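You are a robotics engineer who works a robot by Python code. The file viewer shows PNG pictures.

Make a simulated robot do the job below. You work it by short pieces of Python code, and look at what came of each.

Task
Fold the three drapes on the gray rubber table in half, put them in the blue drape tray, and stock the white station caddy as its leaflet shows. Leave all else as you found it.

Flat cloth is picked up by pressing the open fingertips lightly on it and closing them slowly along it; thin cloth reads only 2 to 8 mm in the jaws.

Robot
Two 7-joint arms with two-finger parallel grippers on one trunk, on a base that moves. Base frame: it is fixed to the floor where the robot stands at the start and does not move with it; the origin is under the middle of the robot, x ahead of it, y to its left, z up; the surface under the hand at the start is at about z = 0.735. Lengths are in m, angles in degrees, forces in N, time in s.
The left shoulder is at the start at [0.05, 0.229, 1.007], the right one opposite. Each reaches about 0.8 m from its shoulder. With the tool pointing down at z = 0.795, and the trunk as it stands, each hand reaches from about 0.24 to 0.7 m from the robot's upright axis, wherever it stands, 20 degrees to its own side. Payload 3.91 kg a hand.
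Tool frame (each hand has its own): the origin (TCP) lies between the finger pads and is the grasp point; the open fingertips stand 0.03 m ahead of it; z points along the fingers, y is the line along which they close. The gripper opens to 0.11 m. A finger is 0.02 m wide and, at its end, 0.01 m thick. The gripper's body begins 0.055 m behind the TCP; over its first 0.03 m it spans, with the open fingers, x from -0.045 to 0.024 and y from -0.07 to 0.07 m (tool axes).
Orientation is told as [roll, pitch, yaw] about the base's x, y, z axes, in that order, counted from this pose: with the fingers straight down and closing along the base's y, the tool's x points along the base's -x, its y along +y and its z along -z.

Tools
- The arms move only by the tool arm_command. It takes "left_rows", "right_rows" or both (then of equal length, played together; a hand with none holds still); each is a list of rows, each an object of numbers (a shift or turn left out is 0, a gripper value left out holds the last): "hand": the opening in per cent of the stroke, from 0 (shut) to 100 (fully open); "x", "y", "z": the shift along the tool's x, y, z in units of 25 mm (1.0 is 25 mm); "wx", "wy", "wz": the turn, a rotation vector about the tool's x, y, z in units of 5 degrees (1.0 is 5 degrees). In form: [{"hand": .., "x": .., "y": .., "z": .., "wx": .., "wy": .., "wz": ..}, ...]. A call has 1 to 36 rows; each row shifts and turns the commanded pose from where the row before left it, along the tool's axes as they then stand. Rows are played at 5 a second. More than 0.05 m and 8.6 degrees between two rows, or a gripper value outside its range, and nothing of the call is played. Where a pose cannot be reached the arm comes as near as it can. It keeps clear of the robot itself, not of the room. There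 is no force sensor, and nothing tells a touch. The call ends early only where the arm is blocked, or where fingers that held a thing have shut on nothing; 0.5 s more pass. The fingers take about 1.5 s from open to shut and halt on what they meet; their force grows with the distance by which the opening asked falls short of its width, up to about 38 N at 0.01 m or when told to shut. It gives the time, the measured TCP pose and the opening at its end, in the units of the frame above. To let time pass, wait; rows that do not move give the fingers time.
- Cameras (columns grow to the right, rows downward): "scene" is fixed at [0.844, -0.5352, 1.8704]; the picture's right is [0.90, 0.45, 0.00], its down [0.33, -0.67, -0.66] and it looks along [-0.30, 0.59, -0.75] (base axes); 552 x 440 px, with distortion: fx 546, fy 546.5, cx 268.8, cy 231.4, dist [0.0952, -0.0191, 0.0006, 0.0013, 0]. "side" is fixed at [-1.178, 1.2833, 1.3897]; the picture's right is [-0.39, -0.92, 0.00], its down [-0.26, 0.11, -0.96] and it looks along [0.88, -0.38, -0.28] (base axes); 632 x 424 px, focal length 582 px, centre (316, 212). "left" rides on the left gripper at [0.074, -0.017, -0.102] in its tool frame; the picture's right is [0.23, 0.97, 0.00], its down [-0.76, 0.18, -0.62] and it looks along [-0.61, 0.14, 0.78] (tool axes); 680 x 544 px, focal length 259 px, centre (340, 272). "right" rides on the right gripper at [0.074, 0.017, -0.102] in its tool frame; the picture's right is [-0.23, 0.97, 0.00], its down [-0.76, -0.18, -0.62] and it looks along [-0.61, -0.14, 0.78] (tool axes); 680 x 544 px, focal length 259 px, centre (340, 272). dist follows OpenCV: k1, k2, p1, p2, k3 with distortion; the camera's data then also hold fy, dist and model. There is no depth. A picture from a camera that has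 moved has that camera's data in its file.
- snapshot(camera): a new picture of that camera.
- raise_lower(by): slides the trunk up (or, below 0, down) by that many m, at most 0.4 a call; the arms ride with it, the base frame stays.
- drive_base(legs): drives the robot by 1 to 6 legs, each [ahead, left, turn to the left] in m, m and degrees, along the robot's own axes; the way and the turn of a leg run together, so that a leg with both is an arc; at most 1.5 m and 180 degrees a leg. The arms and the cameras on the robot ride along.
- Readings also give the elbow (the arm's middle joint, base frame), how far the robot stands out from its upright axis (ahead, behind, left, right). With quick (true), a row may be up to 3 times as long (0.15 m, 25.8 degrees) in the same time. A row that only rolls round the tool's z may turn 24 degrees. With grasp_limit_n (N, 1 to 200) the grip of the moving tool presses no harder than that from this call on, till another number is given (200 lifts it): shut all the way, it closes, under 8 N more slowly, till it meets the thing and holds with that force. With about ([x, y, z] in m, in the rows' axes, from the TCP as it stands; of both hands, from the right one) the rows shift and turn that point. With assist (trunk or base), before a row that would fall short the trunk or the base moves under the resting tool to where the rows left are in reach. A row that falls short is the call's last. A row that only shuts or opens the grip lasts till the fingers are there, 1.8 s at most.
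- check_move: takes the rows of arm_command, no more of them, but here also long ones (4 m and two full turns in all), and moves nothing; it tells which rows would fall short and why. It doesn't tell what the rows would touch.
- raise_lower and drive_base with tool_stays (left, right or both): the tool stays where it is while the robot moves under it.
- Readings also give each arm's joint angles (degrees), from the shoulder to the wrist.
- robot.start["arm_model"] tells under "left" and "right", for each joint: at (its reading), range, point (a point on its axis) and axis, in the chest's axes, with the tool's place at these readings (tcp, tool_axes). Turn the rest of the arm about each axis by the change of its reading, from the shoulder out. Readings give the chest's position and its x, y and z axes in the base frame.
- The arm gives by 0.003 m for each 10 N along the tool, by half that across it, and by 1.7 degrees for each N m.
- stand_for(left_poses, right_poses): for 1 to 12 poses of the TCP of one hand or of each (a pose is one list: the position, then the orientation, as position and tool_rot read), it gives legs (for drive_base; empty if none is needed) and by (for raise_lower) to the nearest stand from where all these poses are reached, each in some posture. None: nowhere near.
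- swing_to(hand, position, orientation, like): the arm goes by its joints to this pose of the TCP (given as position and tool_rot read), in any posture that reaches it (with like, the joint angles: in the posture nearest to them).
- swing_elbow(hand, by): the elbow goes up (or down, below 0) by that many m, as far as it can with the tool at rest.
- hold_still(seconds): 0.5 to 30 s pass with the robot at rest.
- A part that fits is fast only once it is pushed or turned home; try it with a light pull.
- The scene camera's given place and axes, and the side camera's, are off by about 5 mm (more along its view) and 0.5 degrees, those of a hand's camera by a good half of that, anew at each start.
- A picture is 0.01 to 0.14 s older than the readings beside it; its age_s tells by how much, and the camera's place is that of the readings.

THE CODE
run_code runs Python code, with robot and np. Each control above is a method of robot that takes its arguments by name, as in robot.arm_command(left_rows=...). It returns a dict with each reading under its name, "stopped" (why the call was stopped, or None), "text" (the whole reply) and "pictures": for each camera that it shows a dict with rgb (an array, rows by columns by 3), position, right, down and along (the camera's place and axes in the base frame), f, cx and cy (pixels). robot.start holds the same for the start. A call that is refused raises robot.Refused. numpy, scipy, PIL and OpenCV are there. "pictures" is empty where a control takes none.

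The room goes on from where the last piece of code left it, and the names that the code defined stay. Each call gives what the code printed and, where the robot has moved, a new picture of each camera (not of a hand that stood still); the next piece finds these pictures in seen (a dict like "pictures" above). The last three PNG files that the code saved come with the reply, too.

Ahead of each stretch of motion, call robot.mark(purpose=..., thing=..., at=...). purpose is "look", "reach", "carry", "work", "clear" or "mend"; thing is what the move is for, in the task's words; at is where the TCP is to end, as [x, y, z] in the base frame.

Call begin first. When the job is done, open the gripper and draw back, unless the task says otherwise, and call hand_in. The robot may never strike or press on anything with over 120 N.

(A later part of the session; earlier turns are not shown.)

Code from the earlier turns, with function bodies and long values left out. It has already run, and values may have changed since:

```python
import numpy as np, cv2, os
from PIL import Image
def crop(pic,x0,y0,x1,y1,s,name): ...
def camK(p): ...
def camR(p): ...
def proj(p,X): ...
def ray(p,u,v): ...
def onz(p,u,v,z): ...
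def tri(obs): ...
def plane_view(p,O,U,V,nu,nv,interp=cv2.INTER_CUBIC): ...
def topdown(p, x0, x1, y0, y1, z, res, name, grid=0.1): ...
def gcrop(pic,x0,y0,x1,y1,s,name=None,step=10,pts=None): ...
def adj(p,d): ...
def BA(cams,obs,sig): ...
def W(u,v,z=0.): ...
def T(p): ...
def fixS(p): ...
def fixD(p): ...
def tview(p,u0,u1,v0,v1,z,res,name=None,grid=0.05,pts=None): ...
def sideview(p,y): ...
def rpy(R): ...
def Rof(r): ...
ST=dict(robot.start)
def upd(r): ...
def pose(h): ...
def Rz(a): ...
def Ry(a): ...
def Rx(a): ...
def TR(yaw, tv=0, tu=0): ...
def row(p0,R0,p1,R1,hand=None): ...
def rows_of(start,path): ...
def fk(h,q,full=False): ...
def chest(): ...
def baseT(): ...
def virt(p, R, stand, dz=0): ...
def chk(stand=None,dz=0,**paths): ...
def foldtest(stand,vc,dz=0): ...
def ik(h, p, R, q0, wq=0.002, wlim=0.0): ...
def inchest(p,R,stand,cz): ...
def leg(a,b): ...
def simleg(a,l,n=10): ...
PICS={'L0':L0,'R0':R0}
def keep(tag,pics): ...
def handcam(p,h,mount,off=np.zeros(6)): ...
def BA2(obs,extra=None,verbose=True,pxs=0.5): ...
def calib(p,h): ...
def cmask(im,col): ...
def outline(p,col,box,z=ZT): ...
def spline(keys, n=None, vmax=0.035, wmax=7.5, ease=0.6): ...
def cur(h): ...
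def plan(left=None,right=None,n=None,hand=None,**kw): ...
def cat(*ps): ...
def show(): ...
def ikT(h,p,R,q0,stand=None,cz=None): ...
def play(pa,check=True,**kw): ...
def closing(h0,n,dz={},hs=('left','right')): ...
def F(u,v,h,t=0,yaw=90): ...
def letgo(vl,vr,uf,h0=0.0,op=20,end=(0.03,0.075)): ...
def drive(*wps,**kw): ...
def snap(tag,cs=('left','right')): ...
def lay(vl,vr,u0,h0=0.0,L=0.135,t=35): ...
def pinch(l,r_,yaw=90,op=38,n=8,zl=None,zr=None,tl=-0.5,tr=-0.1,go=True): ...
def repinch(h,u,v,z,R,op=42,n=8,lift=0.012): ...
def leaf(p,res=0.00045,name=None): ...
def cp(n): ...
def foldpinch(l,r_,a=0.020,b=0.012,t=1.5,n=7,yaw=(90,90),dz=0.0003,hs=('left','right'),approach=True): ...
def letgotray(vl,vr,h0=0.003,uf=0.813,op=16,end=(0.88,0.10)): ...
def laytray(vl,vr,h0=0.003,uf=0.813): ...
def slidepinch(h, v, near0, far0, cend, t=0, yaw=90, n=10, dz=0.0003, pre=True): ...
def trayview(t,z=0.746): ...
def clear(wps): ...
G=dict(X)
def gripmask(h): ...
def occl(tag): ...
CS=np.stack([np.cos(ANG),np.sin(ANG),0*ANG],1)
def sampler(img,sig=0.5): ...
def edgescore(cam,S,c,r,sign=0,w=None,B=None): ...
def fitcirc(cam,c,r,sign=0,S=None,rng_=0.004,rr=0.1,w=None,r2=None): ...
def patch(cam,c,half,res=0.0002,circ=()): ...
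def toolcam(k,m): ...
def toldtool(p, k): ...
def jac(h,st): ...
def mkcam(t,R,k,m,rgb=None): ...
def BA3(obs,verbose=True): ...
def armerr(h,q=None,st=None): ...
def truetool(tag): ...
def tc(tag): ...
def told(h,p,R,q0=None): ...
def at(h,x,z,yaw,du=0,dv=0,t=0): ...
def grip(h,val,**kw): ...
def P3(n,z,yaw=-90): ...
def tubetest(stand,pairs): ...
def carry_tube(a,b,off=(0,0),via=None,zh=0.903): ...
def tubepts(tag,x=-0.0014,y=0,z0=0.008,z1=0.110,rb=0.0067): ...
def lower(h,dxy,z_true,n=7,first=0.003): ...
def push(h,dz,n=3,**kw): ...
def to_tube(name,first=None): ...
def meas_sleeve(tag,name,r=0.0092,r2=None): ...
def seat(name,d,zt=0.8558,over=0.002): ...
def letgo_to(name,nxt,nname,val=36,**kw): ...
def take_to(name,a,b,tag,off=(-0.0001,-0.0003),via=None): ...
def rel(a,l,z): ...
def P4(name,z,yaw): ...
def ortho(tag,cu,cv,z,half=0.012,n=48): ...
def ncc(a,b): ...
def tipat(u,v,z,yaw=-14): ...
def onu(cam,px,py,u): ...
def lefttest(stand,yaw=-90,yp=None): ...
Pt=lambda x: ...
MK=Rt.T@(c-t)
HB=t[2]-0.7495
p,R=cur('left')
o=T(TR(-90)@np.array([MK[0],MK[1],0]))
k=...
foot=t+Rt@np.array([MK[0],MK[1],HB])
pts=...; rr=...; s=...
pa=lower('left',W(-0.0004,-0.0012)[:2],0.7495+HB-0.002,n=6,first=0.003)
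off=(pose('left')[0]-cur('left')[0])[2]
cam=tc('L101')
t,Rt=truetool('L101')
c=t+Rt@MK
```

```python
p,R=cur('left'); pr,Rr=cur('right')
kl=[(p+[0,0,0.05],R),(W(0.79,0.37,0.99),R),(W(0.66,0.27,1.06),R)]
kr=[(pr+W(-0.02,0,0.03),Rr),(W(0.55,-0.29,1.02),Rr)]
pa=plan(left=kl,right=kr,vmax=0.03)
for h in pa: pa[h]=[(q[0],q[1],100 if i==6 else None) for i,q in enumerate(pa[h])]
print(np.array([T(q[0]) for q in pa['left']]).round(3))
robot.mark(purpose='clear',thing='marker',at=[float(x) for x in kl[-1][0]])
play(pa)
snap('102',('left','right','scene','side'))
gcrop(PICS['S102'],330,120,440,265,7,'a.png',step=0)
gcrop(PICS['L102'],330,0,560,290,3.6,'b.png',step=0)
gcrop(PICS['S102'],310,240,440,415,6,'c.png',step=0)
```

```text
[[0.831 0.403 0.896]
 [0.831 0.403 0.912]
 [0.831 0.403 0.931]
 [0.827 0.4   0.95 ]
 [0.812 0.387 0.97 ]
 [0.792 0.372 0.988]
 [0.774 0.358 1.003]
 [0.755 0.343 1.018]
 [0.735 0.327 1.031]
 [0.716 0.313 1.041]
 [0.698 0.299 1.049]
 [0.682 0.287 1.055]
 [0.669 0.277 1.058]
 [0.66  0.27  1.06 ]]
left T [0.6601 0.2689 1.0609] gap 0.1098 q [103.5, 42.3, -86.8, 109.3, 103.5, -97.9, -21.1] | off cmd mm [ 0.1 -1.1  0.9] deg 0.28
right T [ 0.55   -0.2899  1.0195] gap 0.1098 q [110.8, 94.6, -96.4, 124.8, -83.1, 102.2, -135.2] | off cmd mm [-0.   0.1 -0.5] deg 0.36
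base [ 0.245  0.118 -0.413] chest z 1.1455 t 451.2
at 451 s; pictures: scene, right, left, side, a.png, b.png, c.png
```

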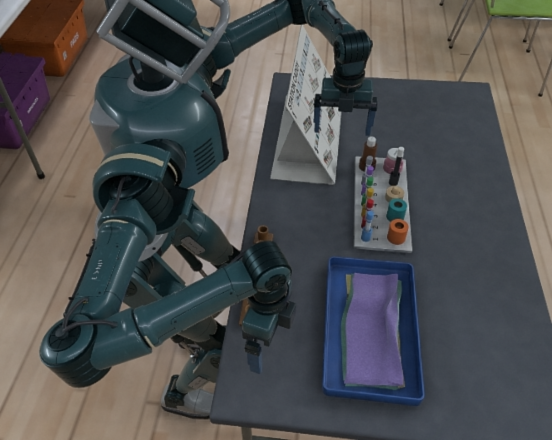

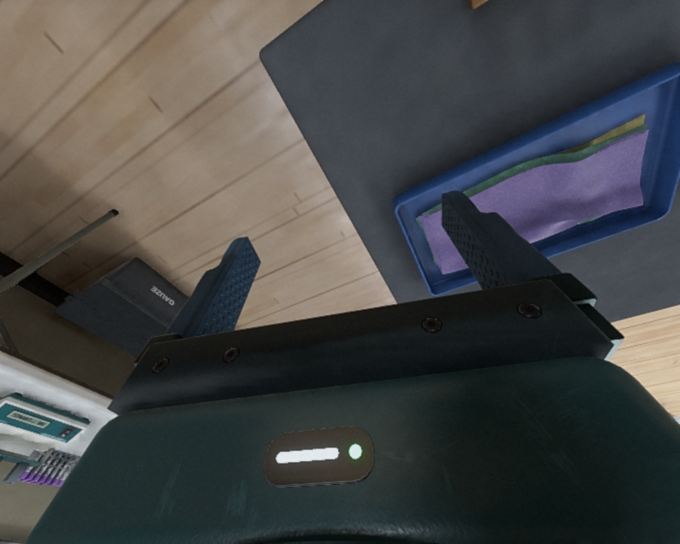

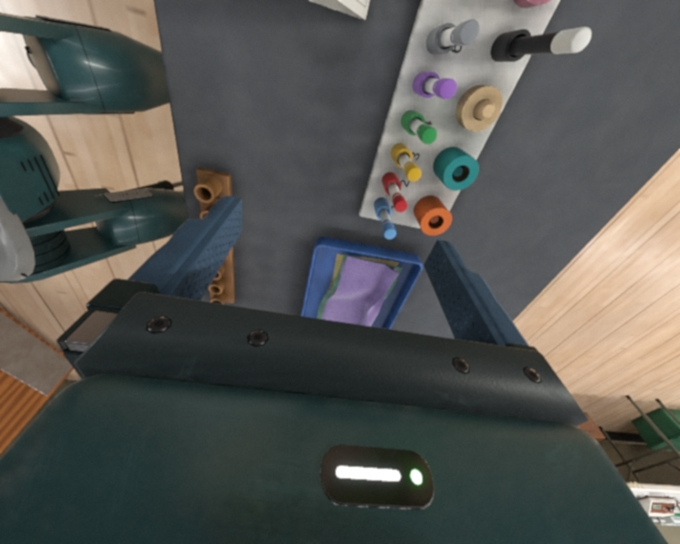

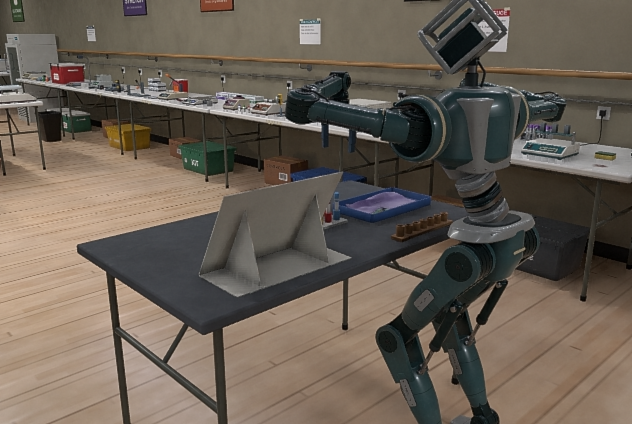

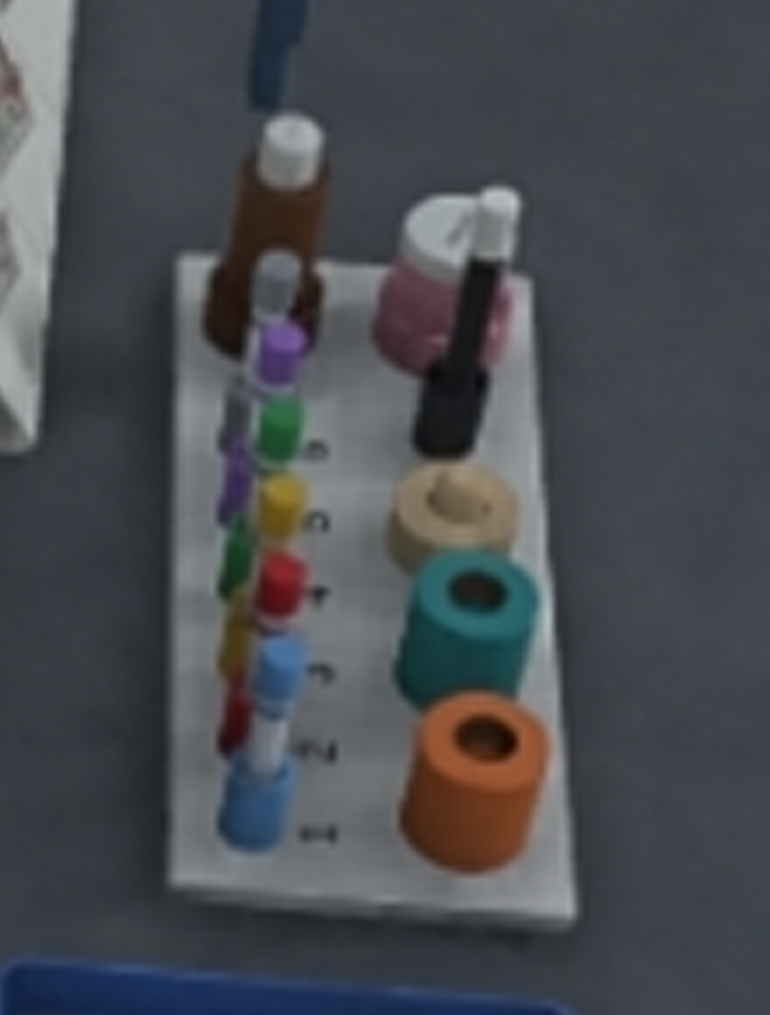

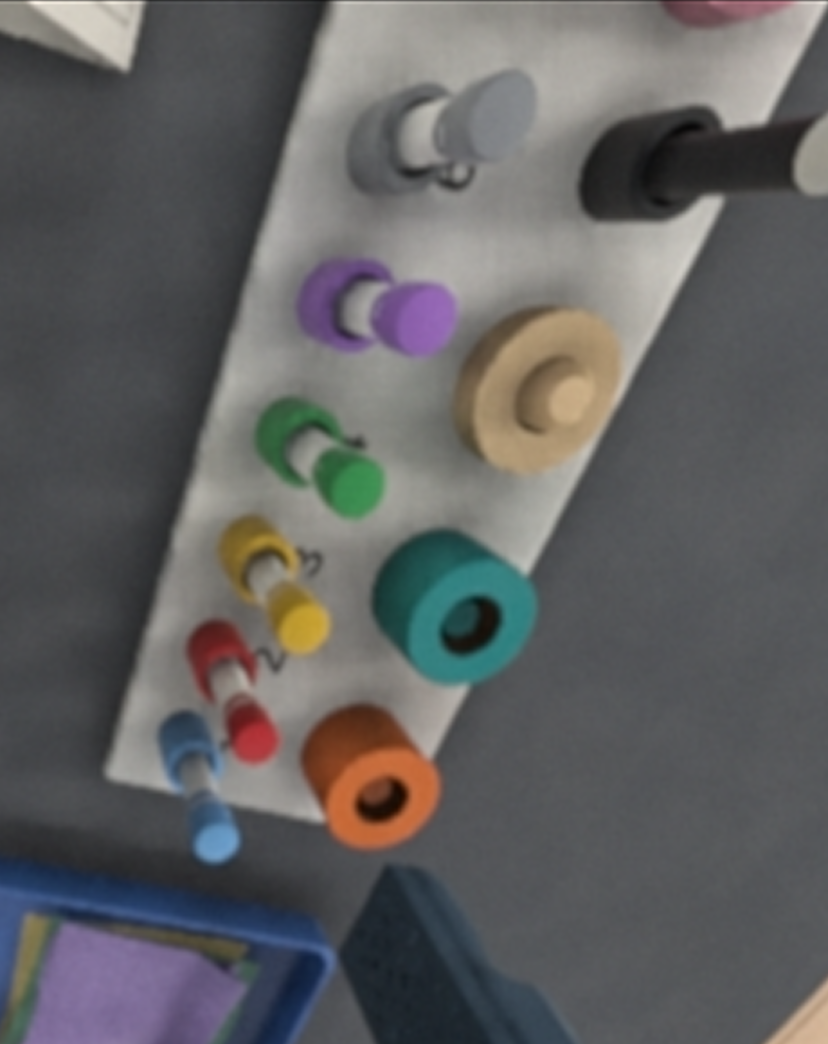

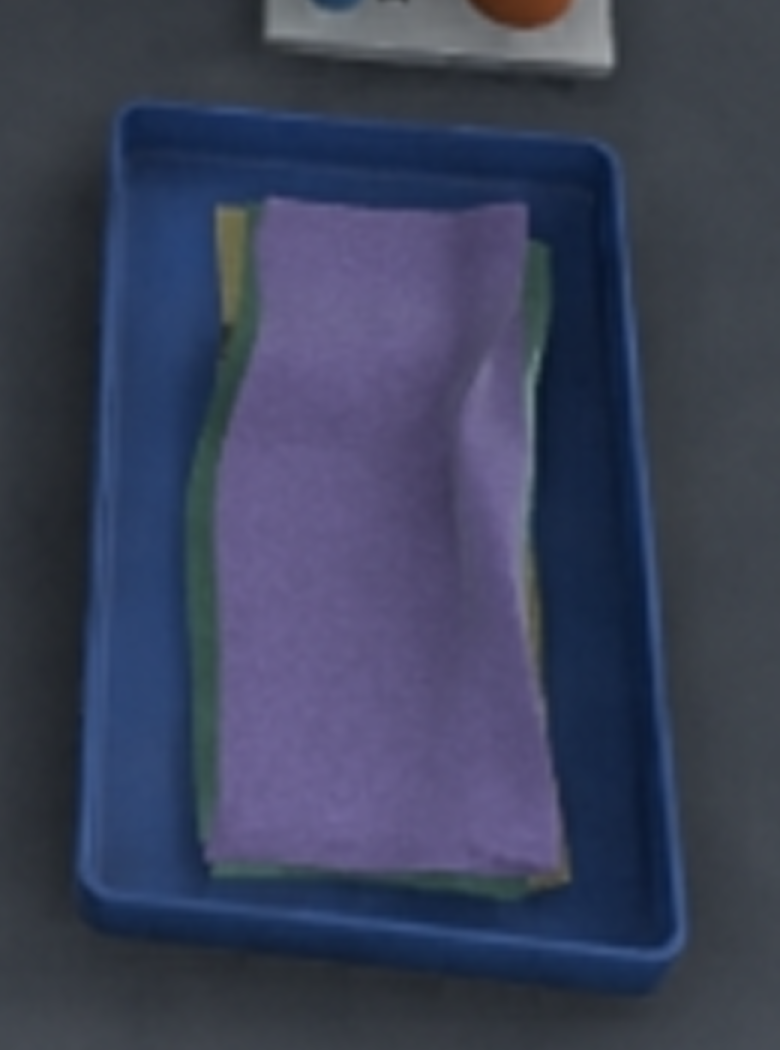

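```python
s0=robot.start['pictures']['scene']['rgb']; s1=PICS['S102']['rgb']
d0=robot.start['pictures']['side']['rgb']; d1=PICS['D102']['rgb']
Image.fromarray(cv2.resize(np.hstack([s0,s1]),None,fx=1.5,fy=1.5,interpolation=cv2.INTER_CUBIC)).save('a.png')
Image.fromarray(cv2.resize(np.hstack([d0,d1]),None,fx=1.3,fy=1.3,interpolation=cv2.INTER_CUBIC)).save('b.png')
def shift(a,b,x0,y0,x1,y1,m=6):
    A=cv2.cvtColor(a,cv2.COLOR_RGB2GRAY)[y0:y1,x0:x1]; B=cv2.cvtColor(b,cv2.COLOR_RGB2GRAY)[y0-m:y1+m,x0-m:x1+m]
    r=cv2.matchTemplate(B,A,cv2.TM_CCOEFF_NORMED); _,v,_,l=cv2.minMaxLoc(r); return (l[0]-m,l[1]-m),round(v,2)
for nm,bx in (('leaflet foot',(268,150,340,188)),('tray corner',(400,385,430,412)),('tray corner 2',(320,250,345,272)),('caddy corner',(348,240,366,256)),('table corner',(205,405,240,432))):
    print(nm,shift(s0,s1,*bx),shift(PICS['S61']['rgb'],s1,*bx))
print('leaflet side',shift(d0,d1,195,185,320,300),shift(PICS['D69']['rgb'],d1,195,185,320,300))
print('rack',shift(PICS['S78']['rgb'],PICS['S85']['rgb'],238,230,275,328),shift(PICS['S69']['rgb'],s1,254,228,275,240))
```

```text
leaflet foot ((0, 0), 0.97) ((-4, -6), 0.39)
tray corner ((0, 0), 0.9) ((0, 0), 0.98)
tray corner 2 ((0, 0), 0.97) ((0, 0), 0.99)
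caddy corner ((0, 0), 0.99) ((0, 0), 1.0)
table corner ((0, 0), 0.79) ((0, 0), 0.85)
leaflet side ((0, 0), 0.88) ((0, 0), 0.95)
rack ((0, 0), 0.99) ((0, 0), 0.77)
at 451 s; pictures: a.png, b.png
```

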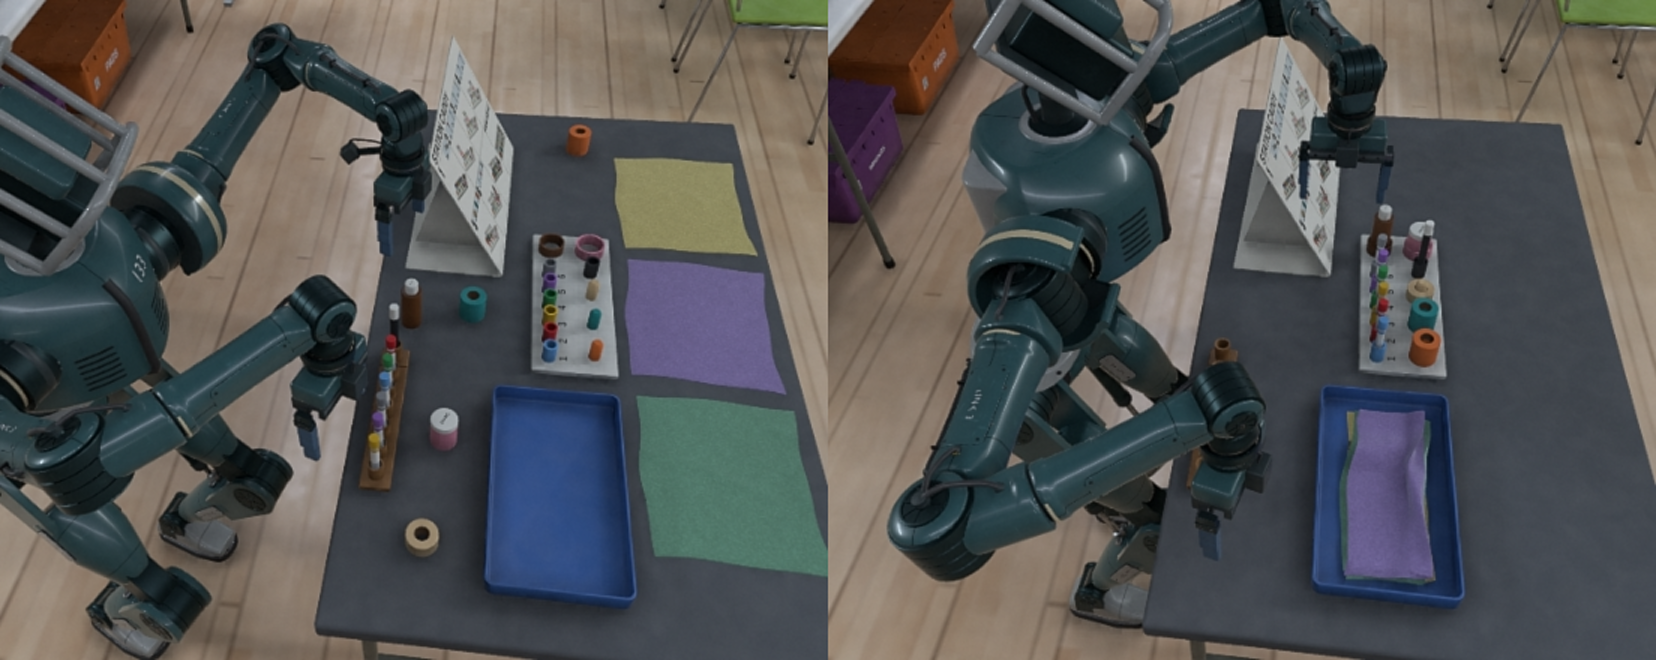

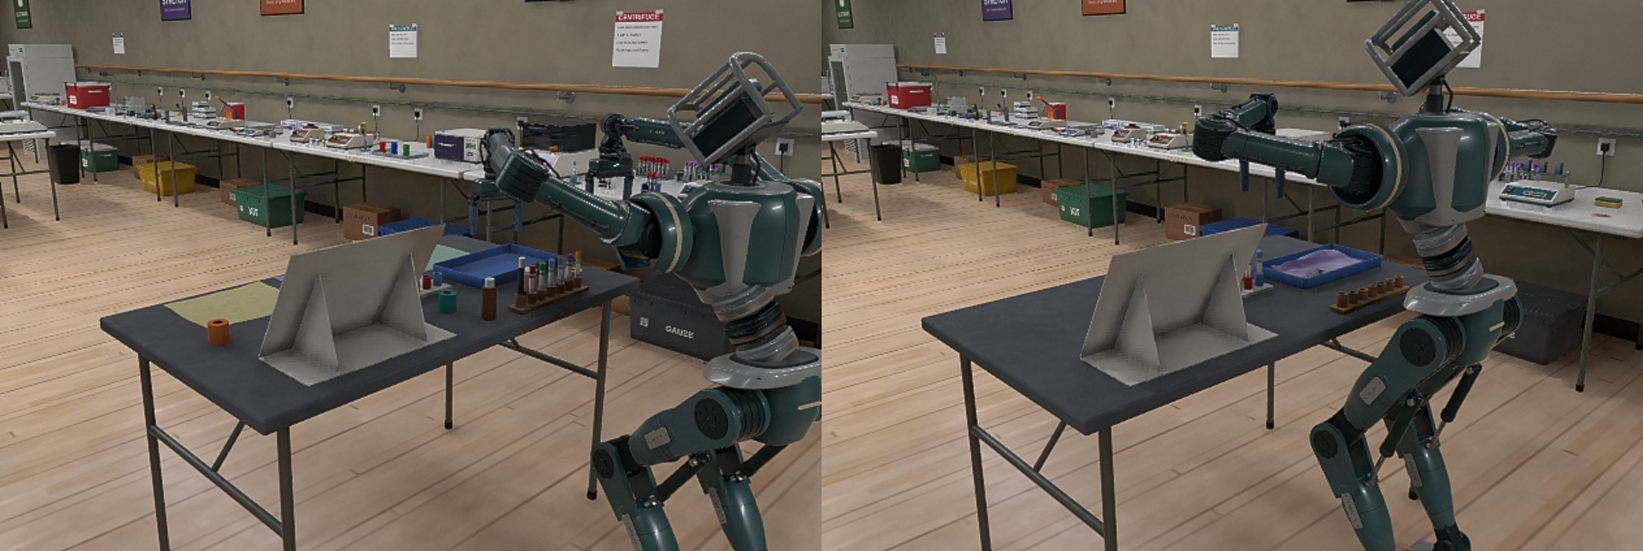

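Request:
hand_in()

```text
Handed in.
```

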